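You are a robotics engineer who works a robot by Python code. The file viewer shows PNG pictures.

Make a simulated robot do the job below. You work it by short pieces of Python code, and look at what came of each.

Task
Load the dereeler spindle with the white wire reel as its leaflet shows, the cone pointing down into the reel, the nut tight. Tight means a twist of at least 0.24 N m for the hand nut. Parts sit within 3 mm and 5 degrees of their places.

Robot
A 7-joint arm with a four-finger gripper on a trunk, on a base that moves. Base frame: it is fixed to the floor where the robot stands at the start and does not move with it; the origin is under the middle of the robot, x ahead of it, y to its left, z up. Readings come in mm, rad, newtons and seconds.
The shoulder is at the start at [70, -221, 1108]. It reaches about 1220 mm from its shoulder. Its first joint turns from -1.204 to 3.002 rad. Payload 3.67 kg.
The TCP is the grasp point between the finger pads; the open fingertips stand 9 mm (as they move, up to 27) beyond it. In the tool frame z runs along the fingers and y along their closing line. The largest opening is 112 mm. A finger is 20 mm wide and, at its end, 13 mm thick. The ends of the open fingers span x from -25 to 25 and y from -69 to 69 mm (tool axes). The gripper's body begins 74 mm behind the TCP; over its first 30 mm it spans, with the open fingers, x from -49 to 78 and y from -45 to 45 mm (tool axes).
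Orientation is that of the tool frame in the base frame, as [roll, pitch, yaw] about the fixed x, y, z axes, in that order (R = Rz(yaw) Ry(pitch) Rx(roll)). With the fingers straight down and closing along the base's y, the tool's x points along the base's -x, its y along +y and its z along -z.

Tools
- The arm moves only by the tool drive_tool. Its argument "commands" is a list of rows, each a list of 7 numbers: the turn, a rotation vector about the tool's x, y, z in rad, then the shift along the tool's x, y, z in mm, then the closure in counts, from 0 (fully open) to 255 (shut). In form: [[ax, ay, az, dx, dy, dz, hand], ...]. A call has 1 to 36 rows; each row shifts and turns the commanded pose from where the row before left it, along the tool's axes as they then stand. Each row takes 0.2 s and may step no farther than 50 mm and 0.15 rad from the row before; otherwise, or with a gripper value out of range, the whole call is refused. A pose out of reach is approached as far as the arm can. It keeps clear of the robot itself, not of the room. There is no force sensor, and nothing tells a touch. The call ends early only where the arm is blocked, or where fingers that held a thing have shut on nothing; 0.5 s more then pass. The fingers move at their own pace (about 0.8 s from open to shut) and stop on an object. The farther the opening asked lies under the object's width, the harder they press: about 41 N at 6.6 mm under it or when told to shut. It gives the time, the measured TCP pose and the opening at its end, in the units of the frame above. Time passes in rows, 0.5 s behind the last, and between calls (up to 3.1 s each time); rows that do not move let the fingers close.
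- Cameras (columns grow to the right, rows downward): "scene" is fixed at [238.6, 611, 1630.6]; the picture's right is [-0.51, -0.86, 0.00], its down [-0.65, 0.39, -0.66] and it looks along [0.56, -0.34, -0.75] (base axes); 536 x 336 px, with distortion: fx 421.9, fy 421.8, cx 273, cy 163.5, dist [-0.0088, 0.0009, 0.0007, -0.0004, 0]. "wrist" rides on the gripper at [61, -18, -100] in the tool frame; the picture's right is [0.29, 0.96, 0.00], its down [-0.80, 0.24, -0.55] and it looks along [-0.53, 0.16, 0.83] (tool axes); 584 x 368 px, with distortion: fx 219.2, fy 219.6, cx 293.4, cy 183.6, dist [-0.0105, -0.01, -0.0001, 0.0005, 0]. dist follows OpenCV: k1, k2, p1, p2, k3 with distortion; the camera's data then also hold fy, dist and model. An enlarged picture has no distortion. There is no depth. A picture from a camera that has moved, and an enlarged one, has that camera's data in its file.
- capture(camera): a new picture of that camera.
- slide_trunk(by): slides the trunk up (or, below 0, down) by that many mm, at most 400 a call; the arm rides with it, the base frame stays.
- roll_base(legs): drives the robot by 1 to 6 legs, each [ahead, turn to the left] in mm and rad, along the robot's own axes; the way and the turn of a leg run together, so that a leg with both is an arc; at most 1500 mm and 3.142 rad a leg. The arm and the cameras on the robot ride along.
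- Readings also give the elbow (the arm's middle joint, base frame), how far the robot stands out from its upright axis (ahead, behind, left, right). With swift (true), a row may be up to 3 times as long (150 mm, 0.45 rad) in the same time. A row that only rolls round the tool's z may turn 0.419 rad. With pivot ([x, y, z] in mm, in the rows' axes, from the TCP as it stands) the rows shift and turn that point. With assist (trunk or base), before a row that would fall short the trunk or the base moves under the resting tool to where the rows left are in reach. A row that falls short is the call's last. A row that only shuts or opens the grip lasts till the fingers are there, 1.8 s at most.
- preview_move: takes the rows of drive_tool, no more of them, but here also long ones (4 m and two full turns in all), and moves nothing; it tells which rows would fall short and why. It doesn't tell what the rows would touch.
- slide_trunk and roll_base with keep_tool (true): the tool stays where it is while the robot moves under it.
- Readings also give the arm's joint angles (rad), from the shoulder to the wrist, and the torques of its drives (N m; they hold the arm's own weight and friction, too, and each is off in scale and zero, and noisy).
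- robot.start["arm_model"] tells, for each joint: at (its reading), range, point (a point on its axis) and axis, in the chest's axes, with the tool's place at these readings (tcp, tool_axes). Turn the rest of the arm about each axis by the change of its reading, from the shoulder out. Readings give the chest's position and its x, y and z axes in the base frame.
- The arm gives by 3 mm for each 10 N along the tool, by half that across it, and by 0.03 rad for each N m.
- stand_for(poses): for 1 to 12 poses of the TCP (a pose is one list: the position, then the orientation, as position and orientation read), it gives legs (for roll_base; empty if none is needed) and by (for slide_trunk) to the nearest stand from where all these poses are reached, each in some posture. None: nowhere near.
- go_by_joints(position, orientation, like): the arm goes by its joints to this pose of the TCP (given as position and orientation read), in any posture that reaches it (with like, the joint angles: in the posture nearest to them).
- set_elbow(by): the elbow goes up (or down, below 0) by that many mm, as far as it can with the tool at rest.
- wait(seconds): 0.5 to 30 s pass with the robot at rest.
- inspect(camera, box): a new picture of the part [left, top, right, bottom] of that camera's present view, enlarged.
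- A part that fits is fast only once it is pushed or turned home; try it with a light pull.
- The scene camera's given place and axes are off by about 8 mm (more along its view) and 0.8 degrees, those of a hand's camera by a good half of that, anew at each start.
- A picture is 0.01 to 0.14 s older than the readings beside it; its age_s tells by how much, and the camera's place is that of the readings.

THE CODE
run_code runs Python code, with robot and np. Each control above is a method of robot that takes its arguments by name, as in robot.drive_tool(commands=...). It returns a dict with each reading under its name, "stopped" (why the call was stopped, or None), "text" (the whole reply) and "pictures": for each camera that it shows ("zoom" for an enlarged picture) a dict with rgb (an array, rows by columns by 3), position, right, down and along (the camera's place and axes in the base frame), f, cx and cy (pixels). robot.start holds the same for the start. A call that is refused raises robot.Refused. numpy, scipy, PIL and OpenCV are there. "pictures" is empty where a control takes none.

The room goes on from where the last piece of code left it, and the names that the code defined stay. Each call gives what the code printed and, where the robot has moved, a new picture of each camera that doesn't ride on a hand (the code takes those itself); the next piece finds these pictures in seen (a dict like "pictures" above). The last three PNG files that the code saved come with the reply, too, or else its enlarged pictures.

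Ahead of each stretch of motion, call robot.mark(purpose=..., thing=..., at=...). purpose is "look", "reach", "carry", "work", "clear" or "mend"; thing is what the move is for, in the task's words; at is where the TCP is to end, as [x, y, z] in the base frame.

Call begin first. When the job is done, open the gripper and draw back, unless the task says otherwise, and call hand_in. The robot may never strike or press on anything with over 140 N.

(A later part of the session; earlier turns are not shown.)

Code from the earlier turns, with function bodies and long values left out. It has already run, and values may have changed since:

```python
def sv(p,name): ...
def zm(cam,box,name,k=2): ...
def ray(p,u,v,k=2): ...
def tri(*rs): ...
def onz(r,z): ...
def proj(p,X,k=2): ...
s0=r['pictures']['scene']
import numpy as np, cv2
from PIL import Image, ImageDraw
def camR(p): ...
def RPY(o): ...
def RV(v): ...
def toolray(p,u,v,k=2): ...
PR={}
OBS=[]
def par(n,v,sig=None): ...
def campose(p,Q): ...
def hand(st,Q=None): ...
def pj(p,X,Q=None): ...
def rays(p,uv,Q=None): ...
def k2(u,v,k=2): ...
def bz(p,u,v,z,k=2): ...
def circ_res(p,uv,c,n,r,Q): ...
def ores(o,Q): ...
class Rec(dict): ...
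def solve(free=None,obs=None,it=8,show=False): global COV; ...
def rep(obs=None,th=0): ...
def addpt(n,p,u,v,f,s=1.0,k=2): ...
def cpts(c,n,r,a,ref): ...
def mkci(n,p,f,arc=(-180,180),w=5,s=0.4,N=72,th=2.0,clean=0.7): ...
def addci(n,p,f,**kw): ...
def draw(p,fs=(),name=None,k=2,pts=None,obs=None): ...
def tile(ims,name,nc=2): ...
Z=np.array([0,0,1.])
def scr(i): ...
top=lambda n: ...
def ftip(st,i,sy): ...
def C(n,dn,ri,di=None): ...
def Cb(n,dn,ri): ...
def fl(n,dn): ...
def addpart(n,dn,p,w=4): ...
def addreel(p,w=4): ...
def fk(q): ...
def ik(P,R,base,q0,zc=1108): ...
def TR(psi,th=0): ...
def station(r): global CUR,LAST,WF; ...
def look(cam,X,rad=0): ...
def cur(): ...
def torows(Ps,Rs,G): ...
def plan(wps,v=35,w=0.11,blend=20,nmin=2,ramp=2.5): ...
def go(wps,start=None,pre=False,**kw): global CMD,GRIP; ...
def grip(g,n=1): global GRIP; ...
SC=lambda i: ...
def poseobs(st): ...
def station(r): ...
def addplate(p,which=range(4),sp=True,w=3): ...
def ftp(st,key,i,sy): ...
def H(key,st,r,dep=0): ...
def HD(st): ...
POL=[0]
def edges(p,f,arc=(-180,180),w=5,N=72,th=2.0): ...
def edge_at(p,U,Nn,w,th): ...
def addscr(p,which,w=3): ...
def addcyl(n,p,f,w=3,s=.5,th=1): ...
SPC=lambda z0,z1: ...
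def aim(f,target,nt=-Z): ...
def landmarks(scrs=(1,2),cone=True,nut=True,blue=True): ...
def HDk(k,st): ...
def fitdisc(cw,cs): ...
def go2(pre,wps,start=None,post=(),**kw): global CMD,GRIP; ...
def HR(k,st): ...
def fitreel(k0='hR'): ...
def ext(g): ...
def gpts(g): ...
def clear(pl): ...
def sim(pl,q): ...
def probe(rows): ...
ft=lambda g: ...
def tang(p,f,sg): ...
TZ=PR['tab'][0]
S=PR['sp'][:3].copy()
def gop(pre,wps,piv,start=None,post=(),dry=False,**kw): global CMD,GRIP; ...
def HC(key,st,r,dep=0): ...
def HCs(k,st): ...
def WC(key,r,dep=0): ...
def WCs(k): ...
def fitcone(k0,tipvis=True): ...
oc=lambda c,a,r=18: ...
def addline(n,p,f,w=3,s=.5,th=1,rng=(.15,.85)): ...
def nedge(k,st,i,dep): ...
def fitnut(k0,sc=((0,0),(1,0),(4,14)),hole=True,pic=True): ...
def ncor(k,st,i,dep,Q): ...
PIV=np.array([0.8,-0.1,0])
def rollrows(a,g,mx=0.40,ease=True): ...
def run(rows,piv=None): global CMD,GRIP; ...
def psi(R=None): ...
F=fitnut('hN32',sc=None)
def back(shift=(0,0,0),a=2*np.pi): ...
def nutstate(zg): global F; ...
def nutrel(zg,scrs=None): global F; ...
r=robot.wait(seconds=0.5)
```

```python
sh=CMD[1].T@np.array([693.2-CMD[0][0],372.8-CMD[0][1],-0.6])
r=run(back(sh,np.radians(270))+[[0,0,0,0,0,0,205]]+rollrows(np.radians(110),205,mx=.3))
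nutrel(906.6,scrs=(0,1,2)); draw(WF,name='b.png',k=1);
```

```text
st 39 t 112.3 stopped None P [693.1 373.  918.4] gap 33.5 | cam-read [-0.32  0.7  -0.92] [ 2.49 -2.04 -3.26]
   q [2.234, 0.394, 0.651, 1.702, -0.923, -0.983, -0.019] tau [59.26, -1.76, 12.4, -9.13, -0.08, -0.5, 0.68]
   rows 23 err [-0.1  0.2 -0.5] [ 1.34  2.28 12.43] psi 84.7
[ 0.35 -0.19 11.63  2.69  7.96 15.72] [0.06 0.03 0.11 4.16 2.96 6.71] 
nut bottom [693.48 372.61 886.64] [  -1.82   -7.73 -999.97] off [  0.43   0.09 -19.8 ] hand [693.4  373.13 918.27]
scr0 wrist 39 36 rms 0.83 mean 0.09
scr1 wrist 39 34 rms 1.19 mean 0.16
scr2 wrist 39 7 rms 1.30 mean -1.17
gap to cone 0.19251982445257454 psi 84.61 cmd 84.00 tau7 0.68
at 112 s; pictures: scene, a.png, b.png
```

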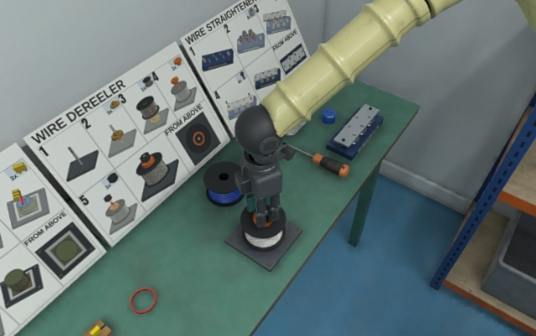

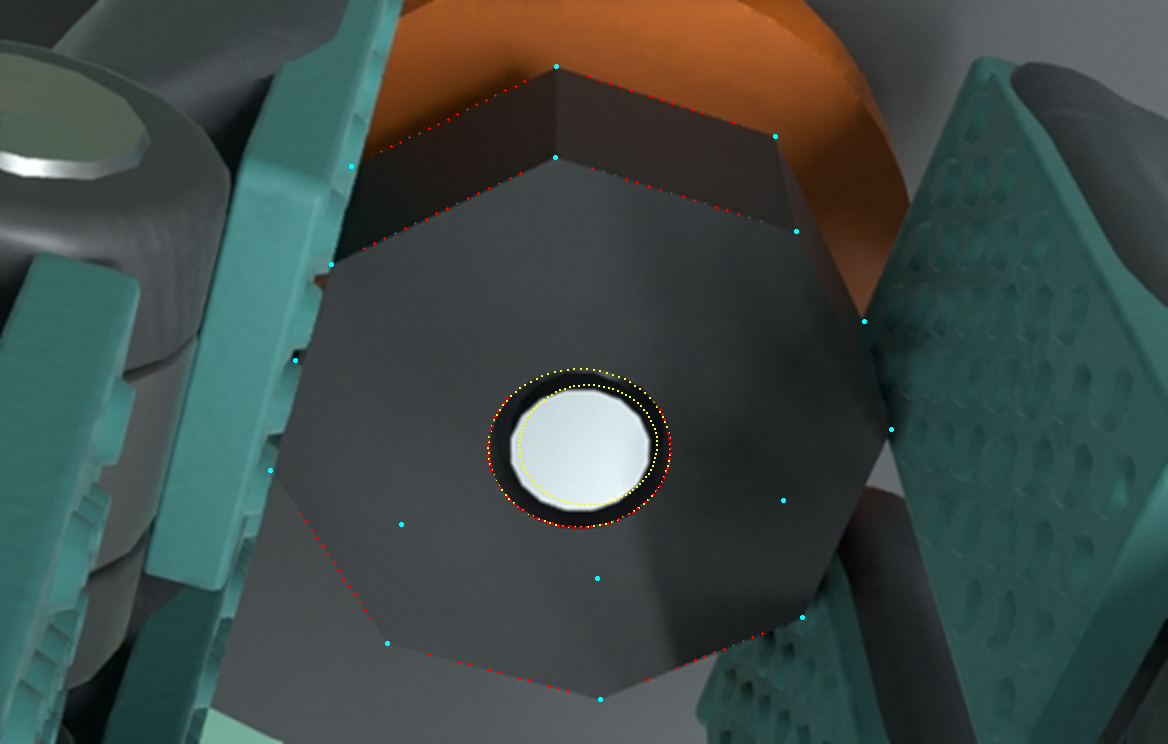

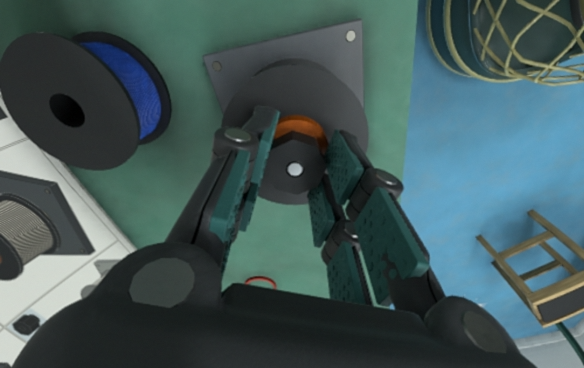

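```python
r=robot.wait(seconds=0.5); station(r); solve(free=['s%d'%CUR])
nutrel(906.6,scrs=(0,1))
def spinrel():
    cw=[o['p'] for o in OBS if o['n']=='hN0' and o['p']['st']==CUR][0]; k='hN%d'%CUR
    par('tmp',PR[k][:2]); st=CUR
    f=lambda Q:(hand(st,Q)[0]+hand(st,Q)[1]@np.r_[Q['tmp'],Q[k][2]],hand(st,Q)[1][:,2],4.03)
    POL[0]=-1; o=mkci('t',cw,f,w=6); POL[0]=0; solve(free=['tmp'],obs=[o]); d=PR['tmp']-PR[k][:2]
    e=np.array([57,-19.]); e/=np.linalg.norm(e); print('spindle top below nut top by %.2f, sideways %.2f'%(d@e*108/60,np.cross(np.r_[e,0],np.r_[d,0])[2]))
spinrel()
g12=look('scene',S-10*Z,40); draw(g12,name='b.png');
```

```text
st 40 t 112.8 stopped None P [693.1 373.  918.4] gap 33.5 | cam-read [-0.02  0.46 -0.72] [ 1.59 -3.94 -0.54]
   q [2.234, 0.393, 0.651, 1.702, -0.922, -0.983, -0.016] tau [59.47, -1.93, 11.89, -9.37, -0.53, 0.33, 0.46]
[ 0.42 -0.16 11.45  2.43  7.97 15.07] [0.06 0.03 0.11 4.11 2.93 6.64] 
nut bottom [693.12 372.38 886.66] [  -0.78   -7.12 -999.97] off [  0.08  -0.14 -19.78] hand [693.05 372.94 918.11]
gap to cone 0.2125521108329167 psi 84.54 cmd 84.00 tau7 0.46
spindle top below nut top by -0.07, sideways 0.01
at 113 s; pictures: scene, a.png, b.png
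```

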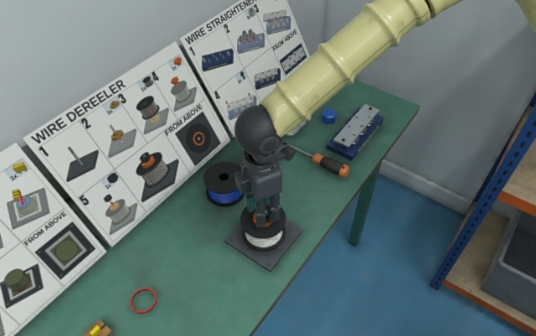

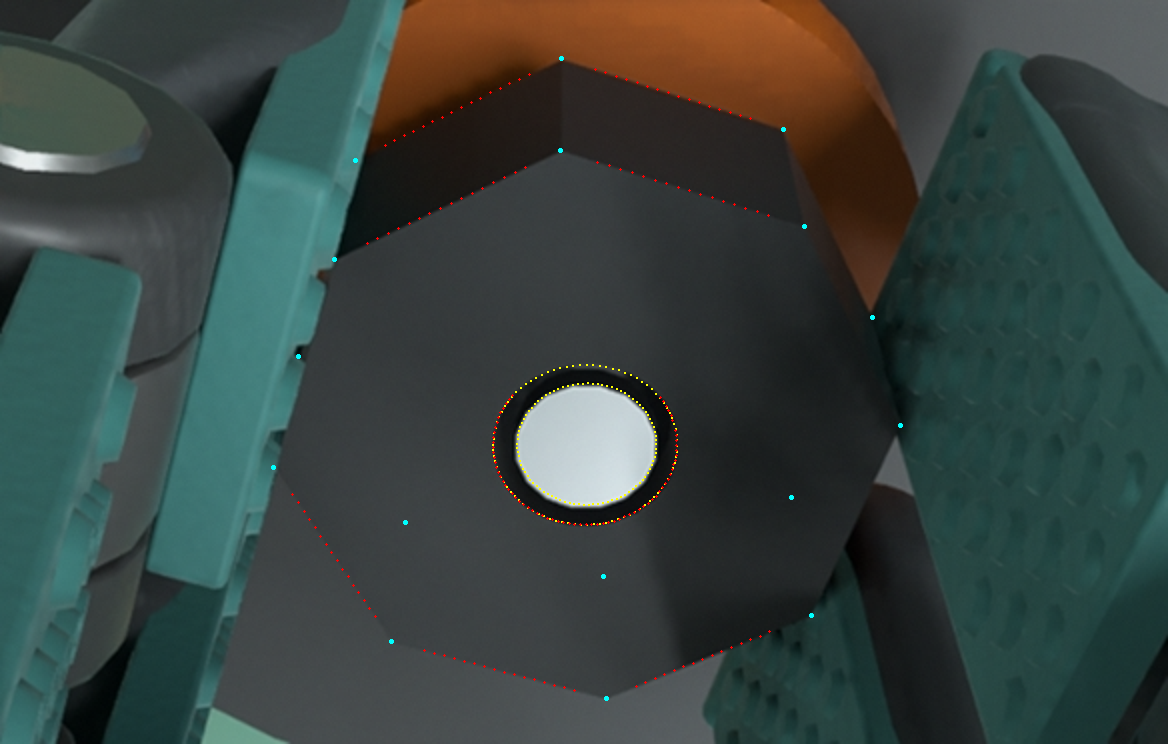

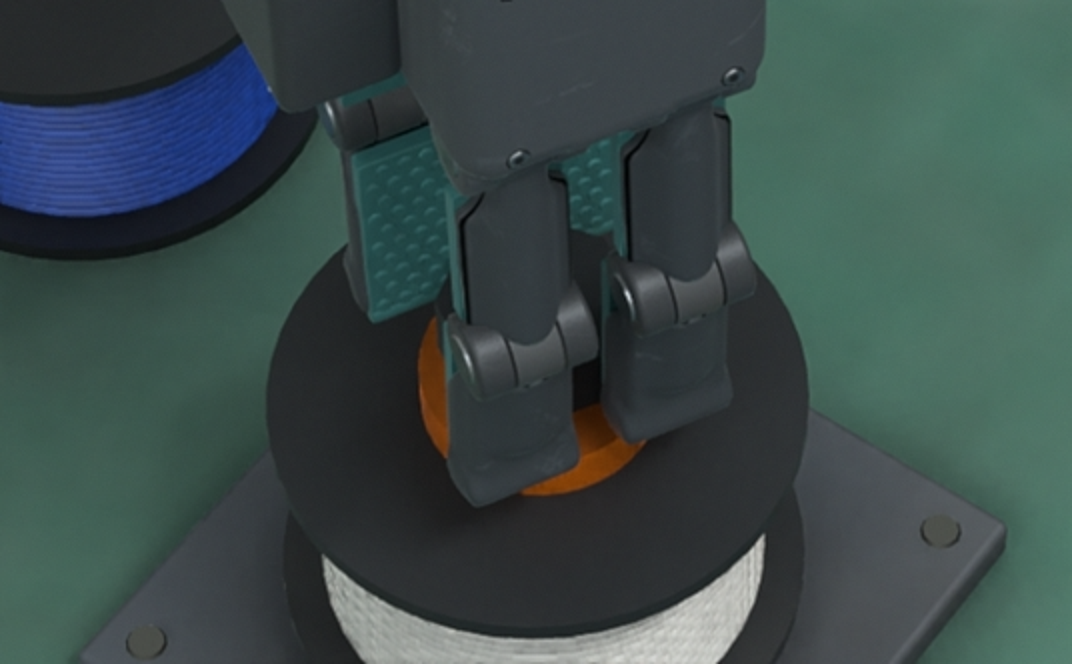

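```python
def spinrel(st,arc=(-180,180)):
    cw=[o['p'] for o in OBS if o['n']=='hN0' and o['p']['st']==st][0]; k='hN%d'%st
    par('tmp',[max(0,HC(k,st,1)(PR)[0][2]-S[2]),0,4.03])
    def f(Q):
        c,n,_=HC(k,st,1)(Q); R=hand(st,Q)[1]
        return c-Z*Q['tmp'][0]+R@np.array([.316,.949,0])*Q['tmp'][1],Z,Q['tmp'][2]
    for w in(5,2):
        POL[0]=-1; o=mkci('t',cw,f,w=w,arc=arc); POL[0]=0; solve(free=['tmp'],obs=[o])
    print(st,'depth, side, r',PR['tmp'],'phase',PR[k][5].round(1),'psi %.2f'%psi(hand(st)[1]),'nut psi %.2f'%(psi(hand(st)[1])-np.degrees(PR[k][5]*1e-3)))
for s_ in(33,34,35,36): spinrel(s_,(75,285))
for s_ in(37,38,39,40): spinrel(s_)
```

```text
33 depth, side, r [6.18 0.   4.  ] phase -4.2 psi -120.88 nut psi -120.64
34 depth, side, r [6.18 0.01 4.01] phase -8.9 psi -121.11 nut psi -120.59
35 depth, side, r [ 4.68 -0.02  4.02] phase -5.5 psi -121.19 nut psi -120.88
36 depth, side, r [ 3.18 -0.01  4.02] phase 0.5 psi -120.92 nut psi -120.95
37 depth, side, r [ 1.67 -0.01  4.02] phase 3.3 psi -121.03 nut psi -121.22
38 depth, side, r [0.36 0.   4.01] phase 5.5 psi -76.18 nut psi -76.50
39 depth, side, r [-0.08  0.01  4.02] phase 15.7 psi 84.61 nut psi 83.71
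40 depth, side, r [-0.07  0.01  4.02] phase 15.1 psi 84.54 nut psi 83.68
at 113 s; pictures: none, as the robot has not moved
```

```python
robot.mark(purpose='work',thing='hand nut',at=[float(x) for x in CMD[0]])
r=run([[0,0,float(np.radians(a)),0,0,0,205] for a in(3,4,3)])
nutrel(906.5,scrs=(0,1)); spinrel(CUR)
```

```text
st 41 t 114.2 stopped None P [693.2 373.  918.4] gap 33.4 | cam-read [-0.74 -0.7   0.08] [ 0.53 -0.61 -0.89]
   q [2.248, 0.375, 0.625, 1.7, -0.892, -0.965, 0.131] tau [61.18, -0.37, 12.27, -9.88, -0.14, 0.38, 1.22]
   rows 3 err [ 0.   0.2 -0.5] [ 0.92  2.95 16.15] psi 74.9
[ 0.34 -0.18 11.61  4.4   6.91  7.36] [0.06 0.03 0.12 4.13 2.97 6.69] 
nut bottom [693.15 372.35 886.5 ] [  -0.54   -7.07 -999.97] off [  0.11  -0.16 -19.94] hand [693.11 372.86 918.11]
gap to cone 0.05546139465639044 psi 75.01 cmd 74.00 tau7 1.22
41 depth, side, r [-0.09 -0.    4.01] phase 7.4 psi 75.01 nut psi 74.59
at 114 s; pictures: scene, a.png
```

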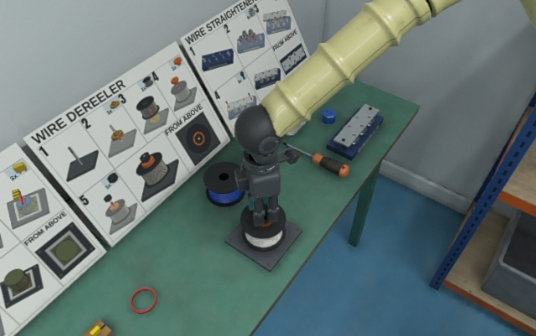

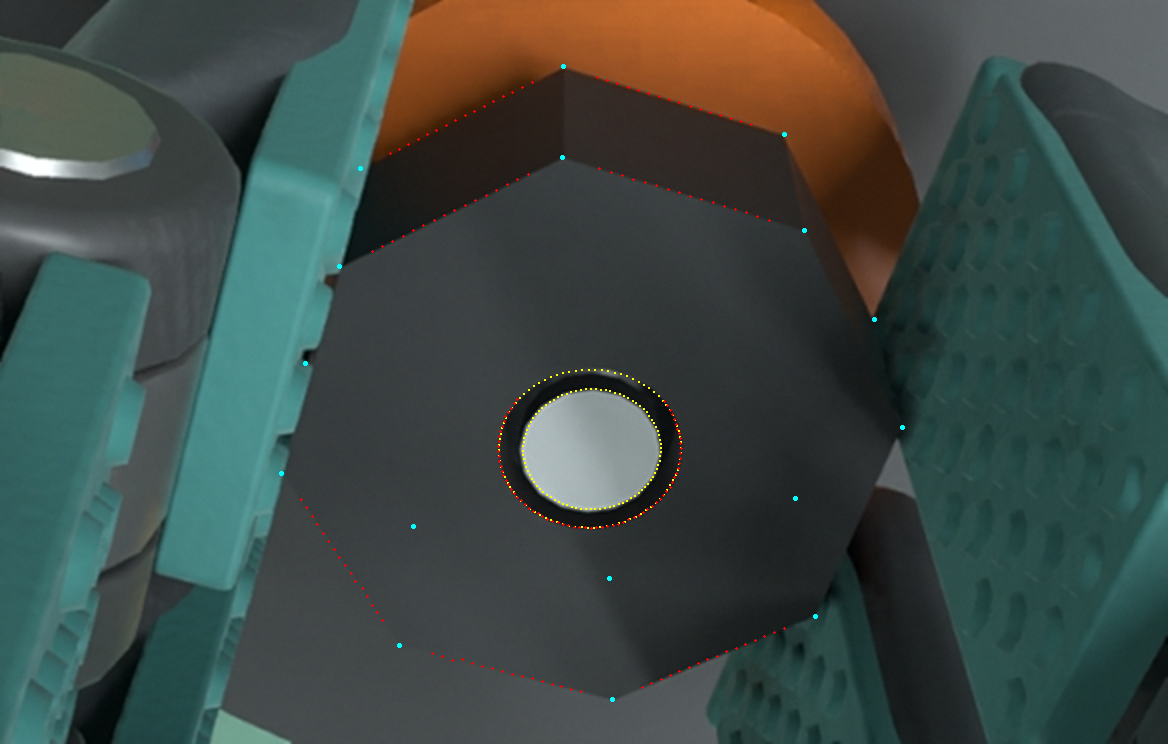

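```python
r=robot.wait(seconds=0.5); station(r); solve(free=['s%d'%CUR])
nutrel(906.5,scrs=(0,1)); spinrel(CUR)
```

```text
st 42 t 114.7 stopped None P [693.2 373.  918.4] gap 33.4 | cam-read [-0.72 -0.66  0.14] [-0.17 -0.03 -2.77]
   q [2.248, 0.375, 0.625, 1.7, -0.89, -0.965, 0.133] tau [60.67, -0.22, 13.51, -10.22, 0.38, -0.67, 0.44]
[ 0.36 -0.17 11.61  4.93  5.83  6.17] [0.06 0.03 0.12 4.14 2.98 6.69] 
nut bottom [693.09 372.3  886.5 ] [  -0.19   -6.6  -999.98] off [  0.05  -0.21 -19.94] hand [693.06 372.82 918.11]
gap to cone 0.05278793534853321 psi 74.84 cmd 74.00 tau7 0.44
42 depth, side, r [-0.08  0.01  4.02] phase 6.2 psi 74.84 nut psi 74.49
at 115 s; pictures: scene, a.png
```

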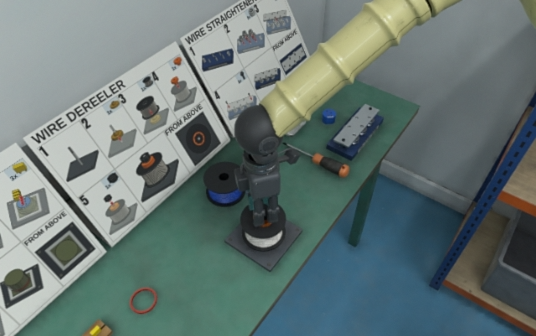

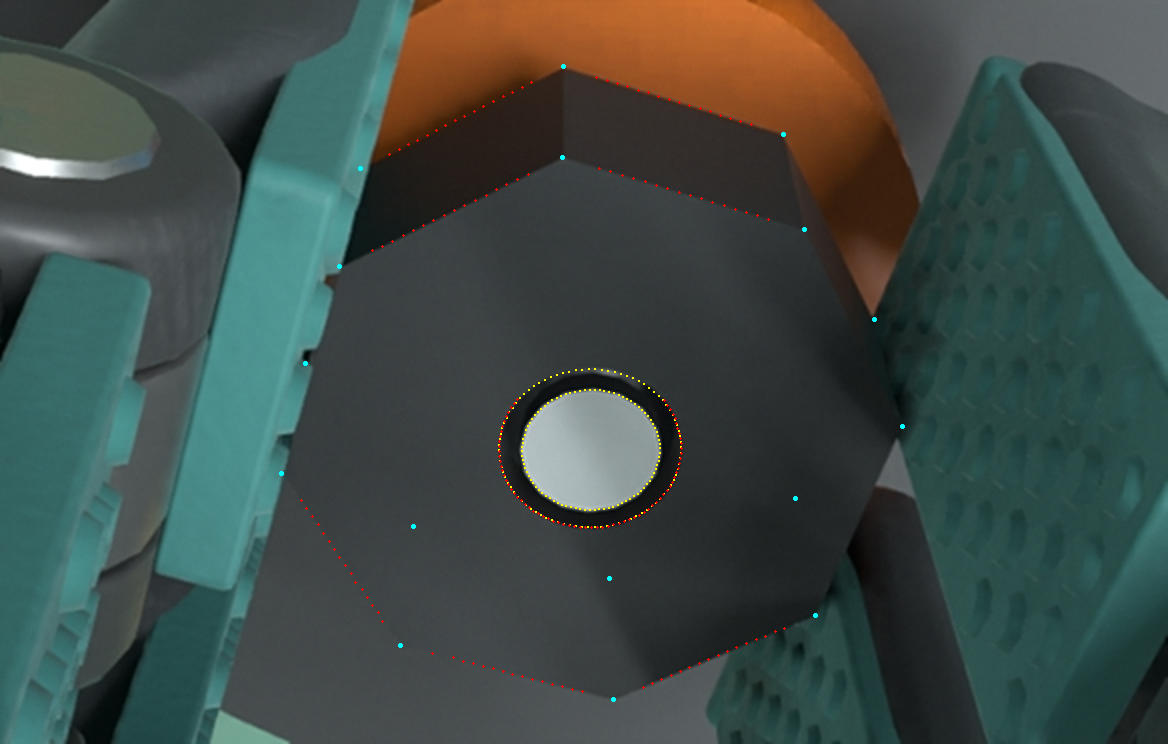

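```python
robot.mark(purpose='clear',thing='hand nut',at=[float(CMD[0][0]),float(CMD[0][1]),1050])
r=go2([130],[(np.r_[CMD[0][:2],1050],CMD[1],0)],v=32); solve(free=['s%d'%CUR])
gs=look('scene',np.r_[S[:2],865],70); gw=look('wrist',np.r_[S[:2],880],62)
ID=[(lambda Q,z=z,r=r:(np.r_[S[:2],TZ+z],Z,r)) for z,r in[(106,5.27),(86,22.03),(76,22.03),(76,49.96),(20,49.96)]]
draw(gs,ID,name='a.png'); draw(gw,ID,name='b.png')
L=landmarks(scrs=(0,1,2),cone=False,nut=False,blue=False)
for nm,z,rr,arc in[('nut',106,5.27,(-180,180)),('cone',86,22.03,(-180,180)),('reel',76,49.96,(80,280))]:
    par('fin',np.r_[S[:2],TZ+z]); f=lambda Q,rr=rr:(Q['fin'],Z,rr)
    ob=[o for o in(mkci('f',gs,f,w=2,arc=arc,th=1),mkci('f',gw,f,w=2,arc=arc,th=1)) if o]; solve(free=['fin'],obs=ob); print(nm,PR['fin']-np.r_[S[:2],TZ+z])
s1=robot.capture(camera='scene')['pictures']['scene']
tile([Image.fromarray(s0['rgb']),Image.fromarray(s1['rgb']),Image.fromarray(WF['rgb'])],'c.png')
```

```text
st 43 t 117.2 stopped None P [ 693.3  371.2 1050.5] gap 109.5 | cam-read [ 0.01  1.08 -0.25] [-2.59 -2.34 -1.58]
   q [2.384, 0.401, 0.688, 1.651, -0.801, -1.152, 0.093] tau [53.51, -2.92, 12.04, -9.99, -0.04, -0.11, 0.14]
   rows 8 err [ 0.1 -1.6  0.5] [ 3.41 -2.63  0.05]
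few edges f 0
nut [-0.07  0.66 -3.05]
cone [-0.36 -0.18 -0.24]
reel [ 0.16  0.16 -0.34]
at 117 s; pictures: scene, a.png, b.png, c.png
```

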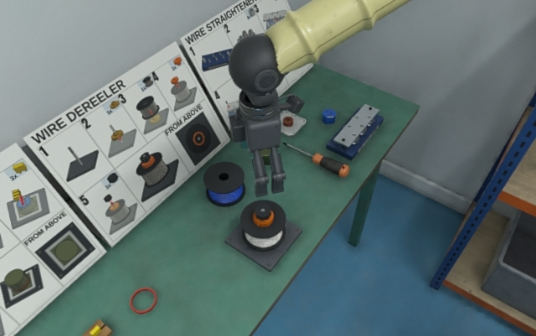

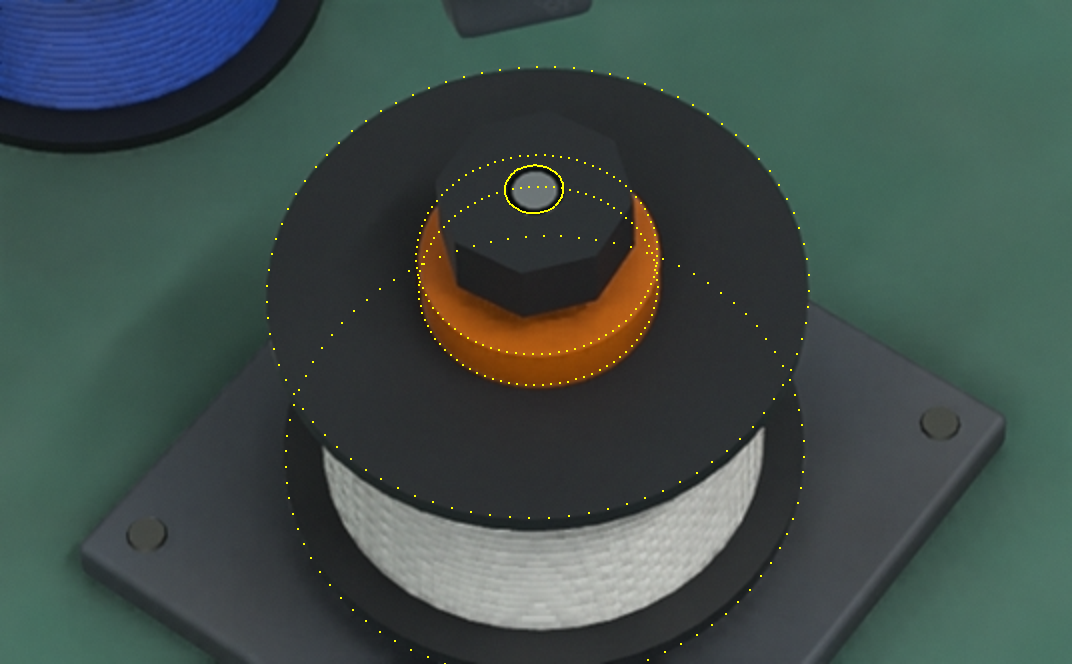

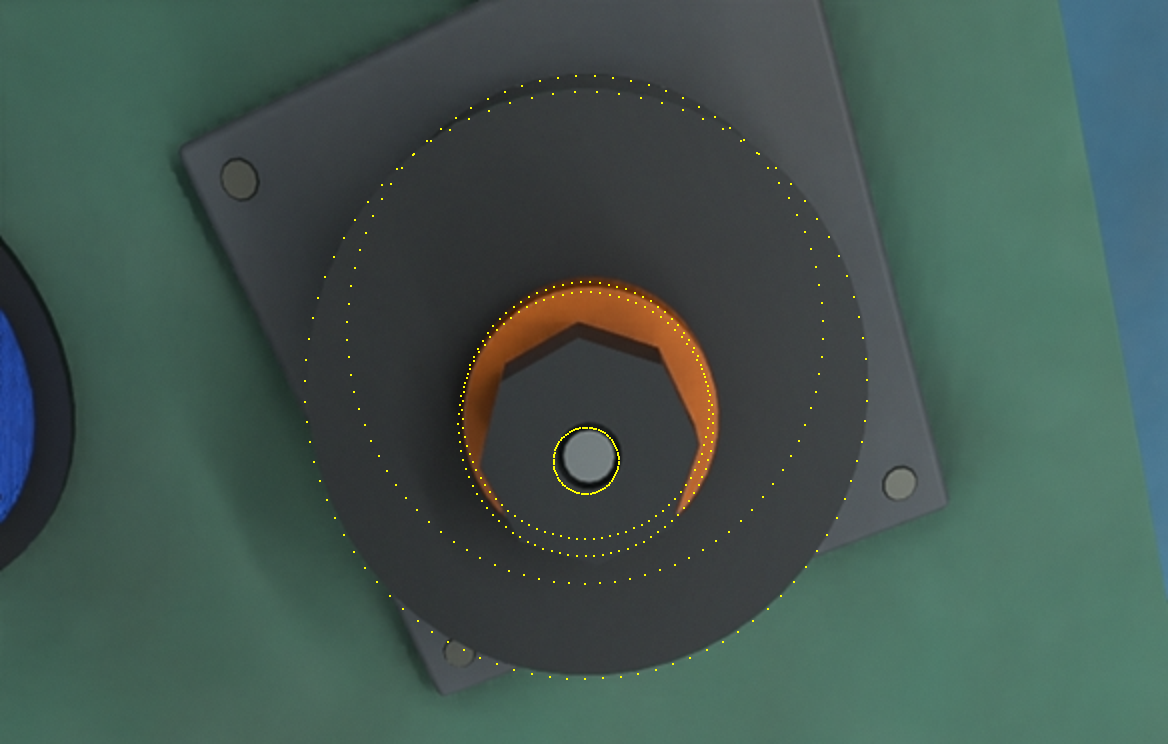

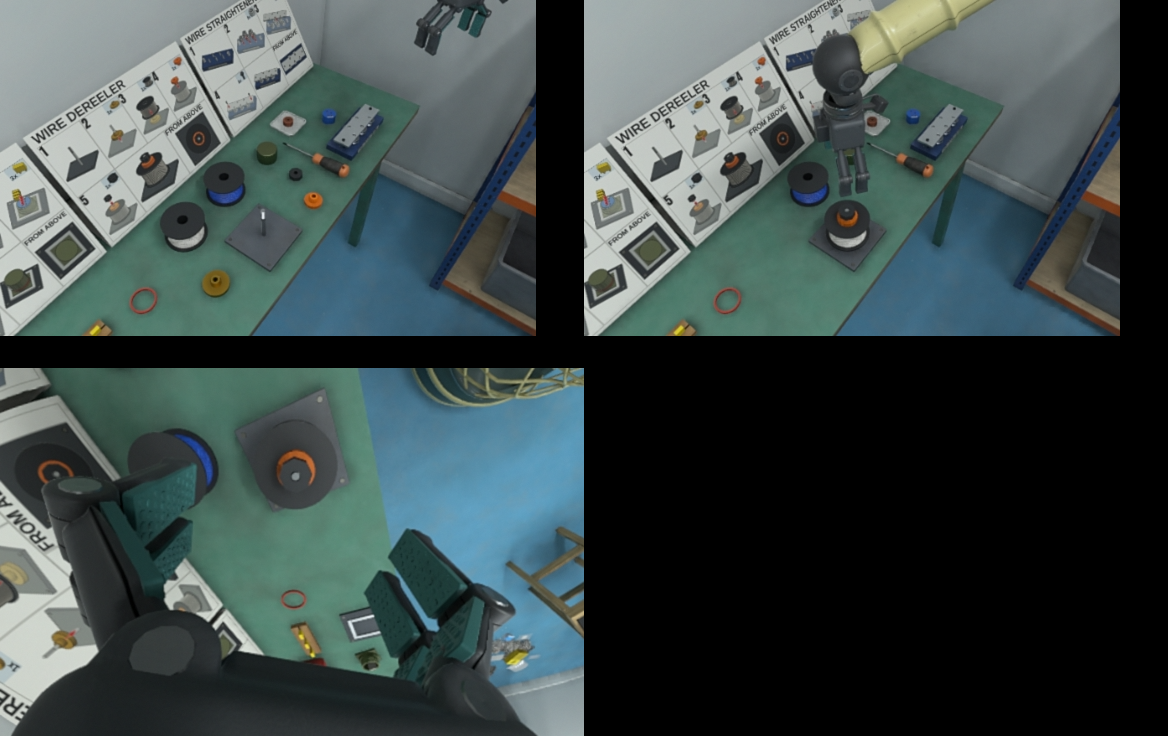

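```python
gs=look('scene',S,25); gw=look('wrist',S,25)
par('fin',S.copy()); f=lambda Q:(Q['fin'],Z,5.27)
POL[0]=1; ob=[mkci('f',gs,f,w=2,th=1),mkci('f',gw,f,w=3,th=1)]; POL[0]=0
solve(free=['fin'],obs=ob); print('nut',PR['fin']-np.r_[S[:2],TZ+106]); rep(ob)
P,R=hand(CUR); k='hNf'; par(k,[*(R.T@(PR['fin']-P)),0,0,0],[.5,.5,.3,3,3,100]); n0=len(OBS)
for w in(4,2):
    for i,dep in[(0,0),(-1,0),(0,14),(-1,14),(2,0),(-2,0)]: addline('f%d_%d'%(i,dep),gw,nedge(k,CUR,i,dep),w=w)
    solve(free=[k])
print('nut psi %.2f'%(psi()-np.degrees(PR[k][5]*1e-3)))
draw(gw,[f],name='a.png',pts=np.array([ncor(k,CUR,i,0,PR) for i in range(8)]));
```

```text
nut [-0.09 -0.01 -0.17]
f scene 43 72 rms 0.09 mean 0.01
f wrist 43 72 rms 0.18 mean 0.14
nut psi 74.56
at 117 s; pictures: a.png
```

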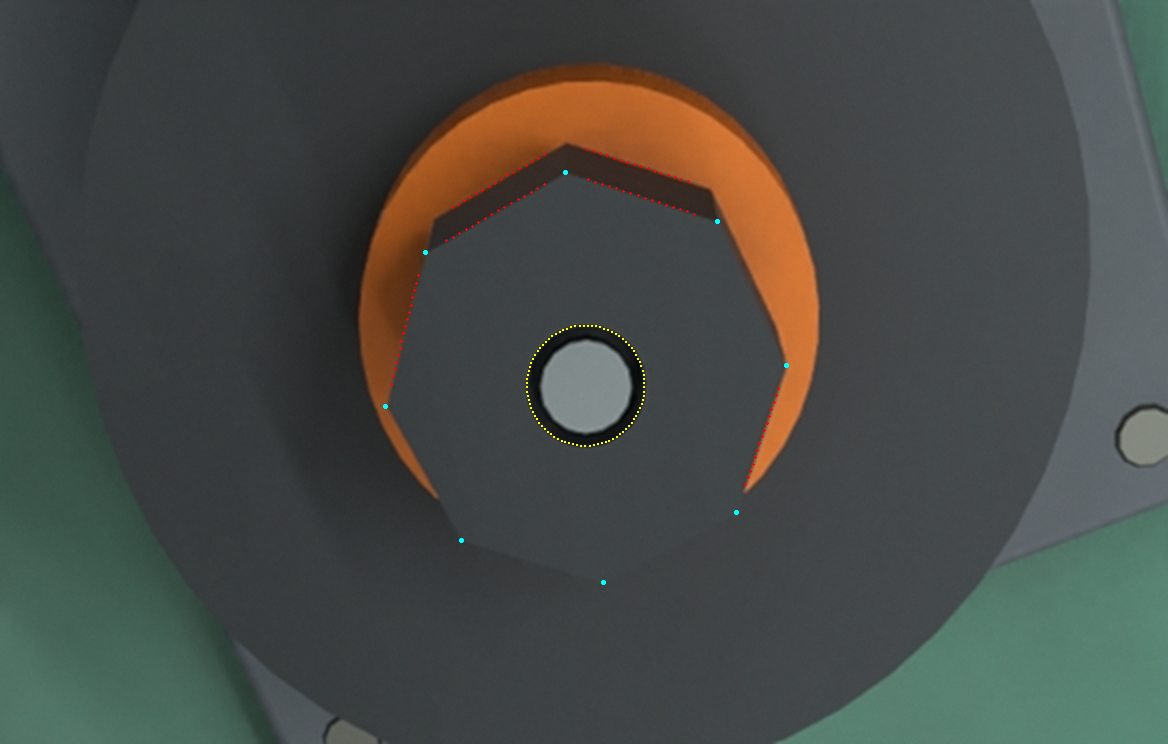

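Request:
hand_in()

```text
Handed in.
```

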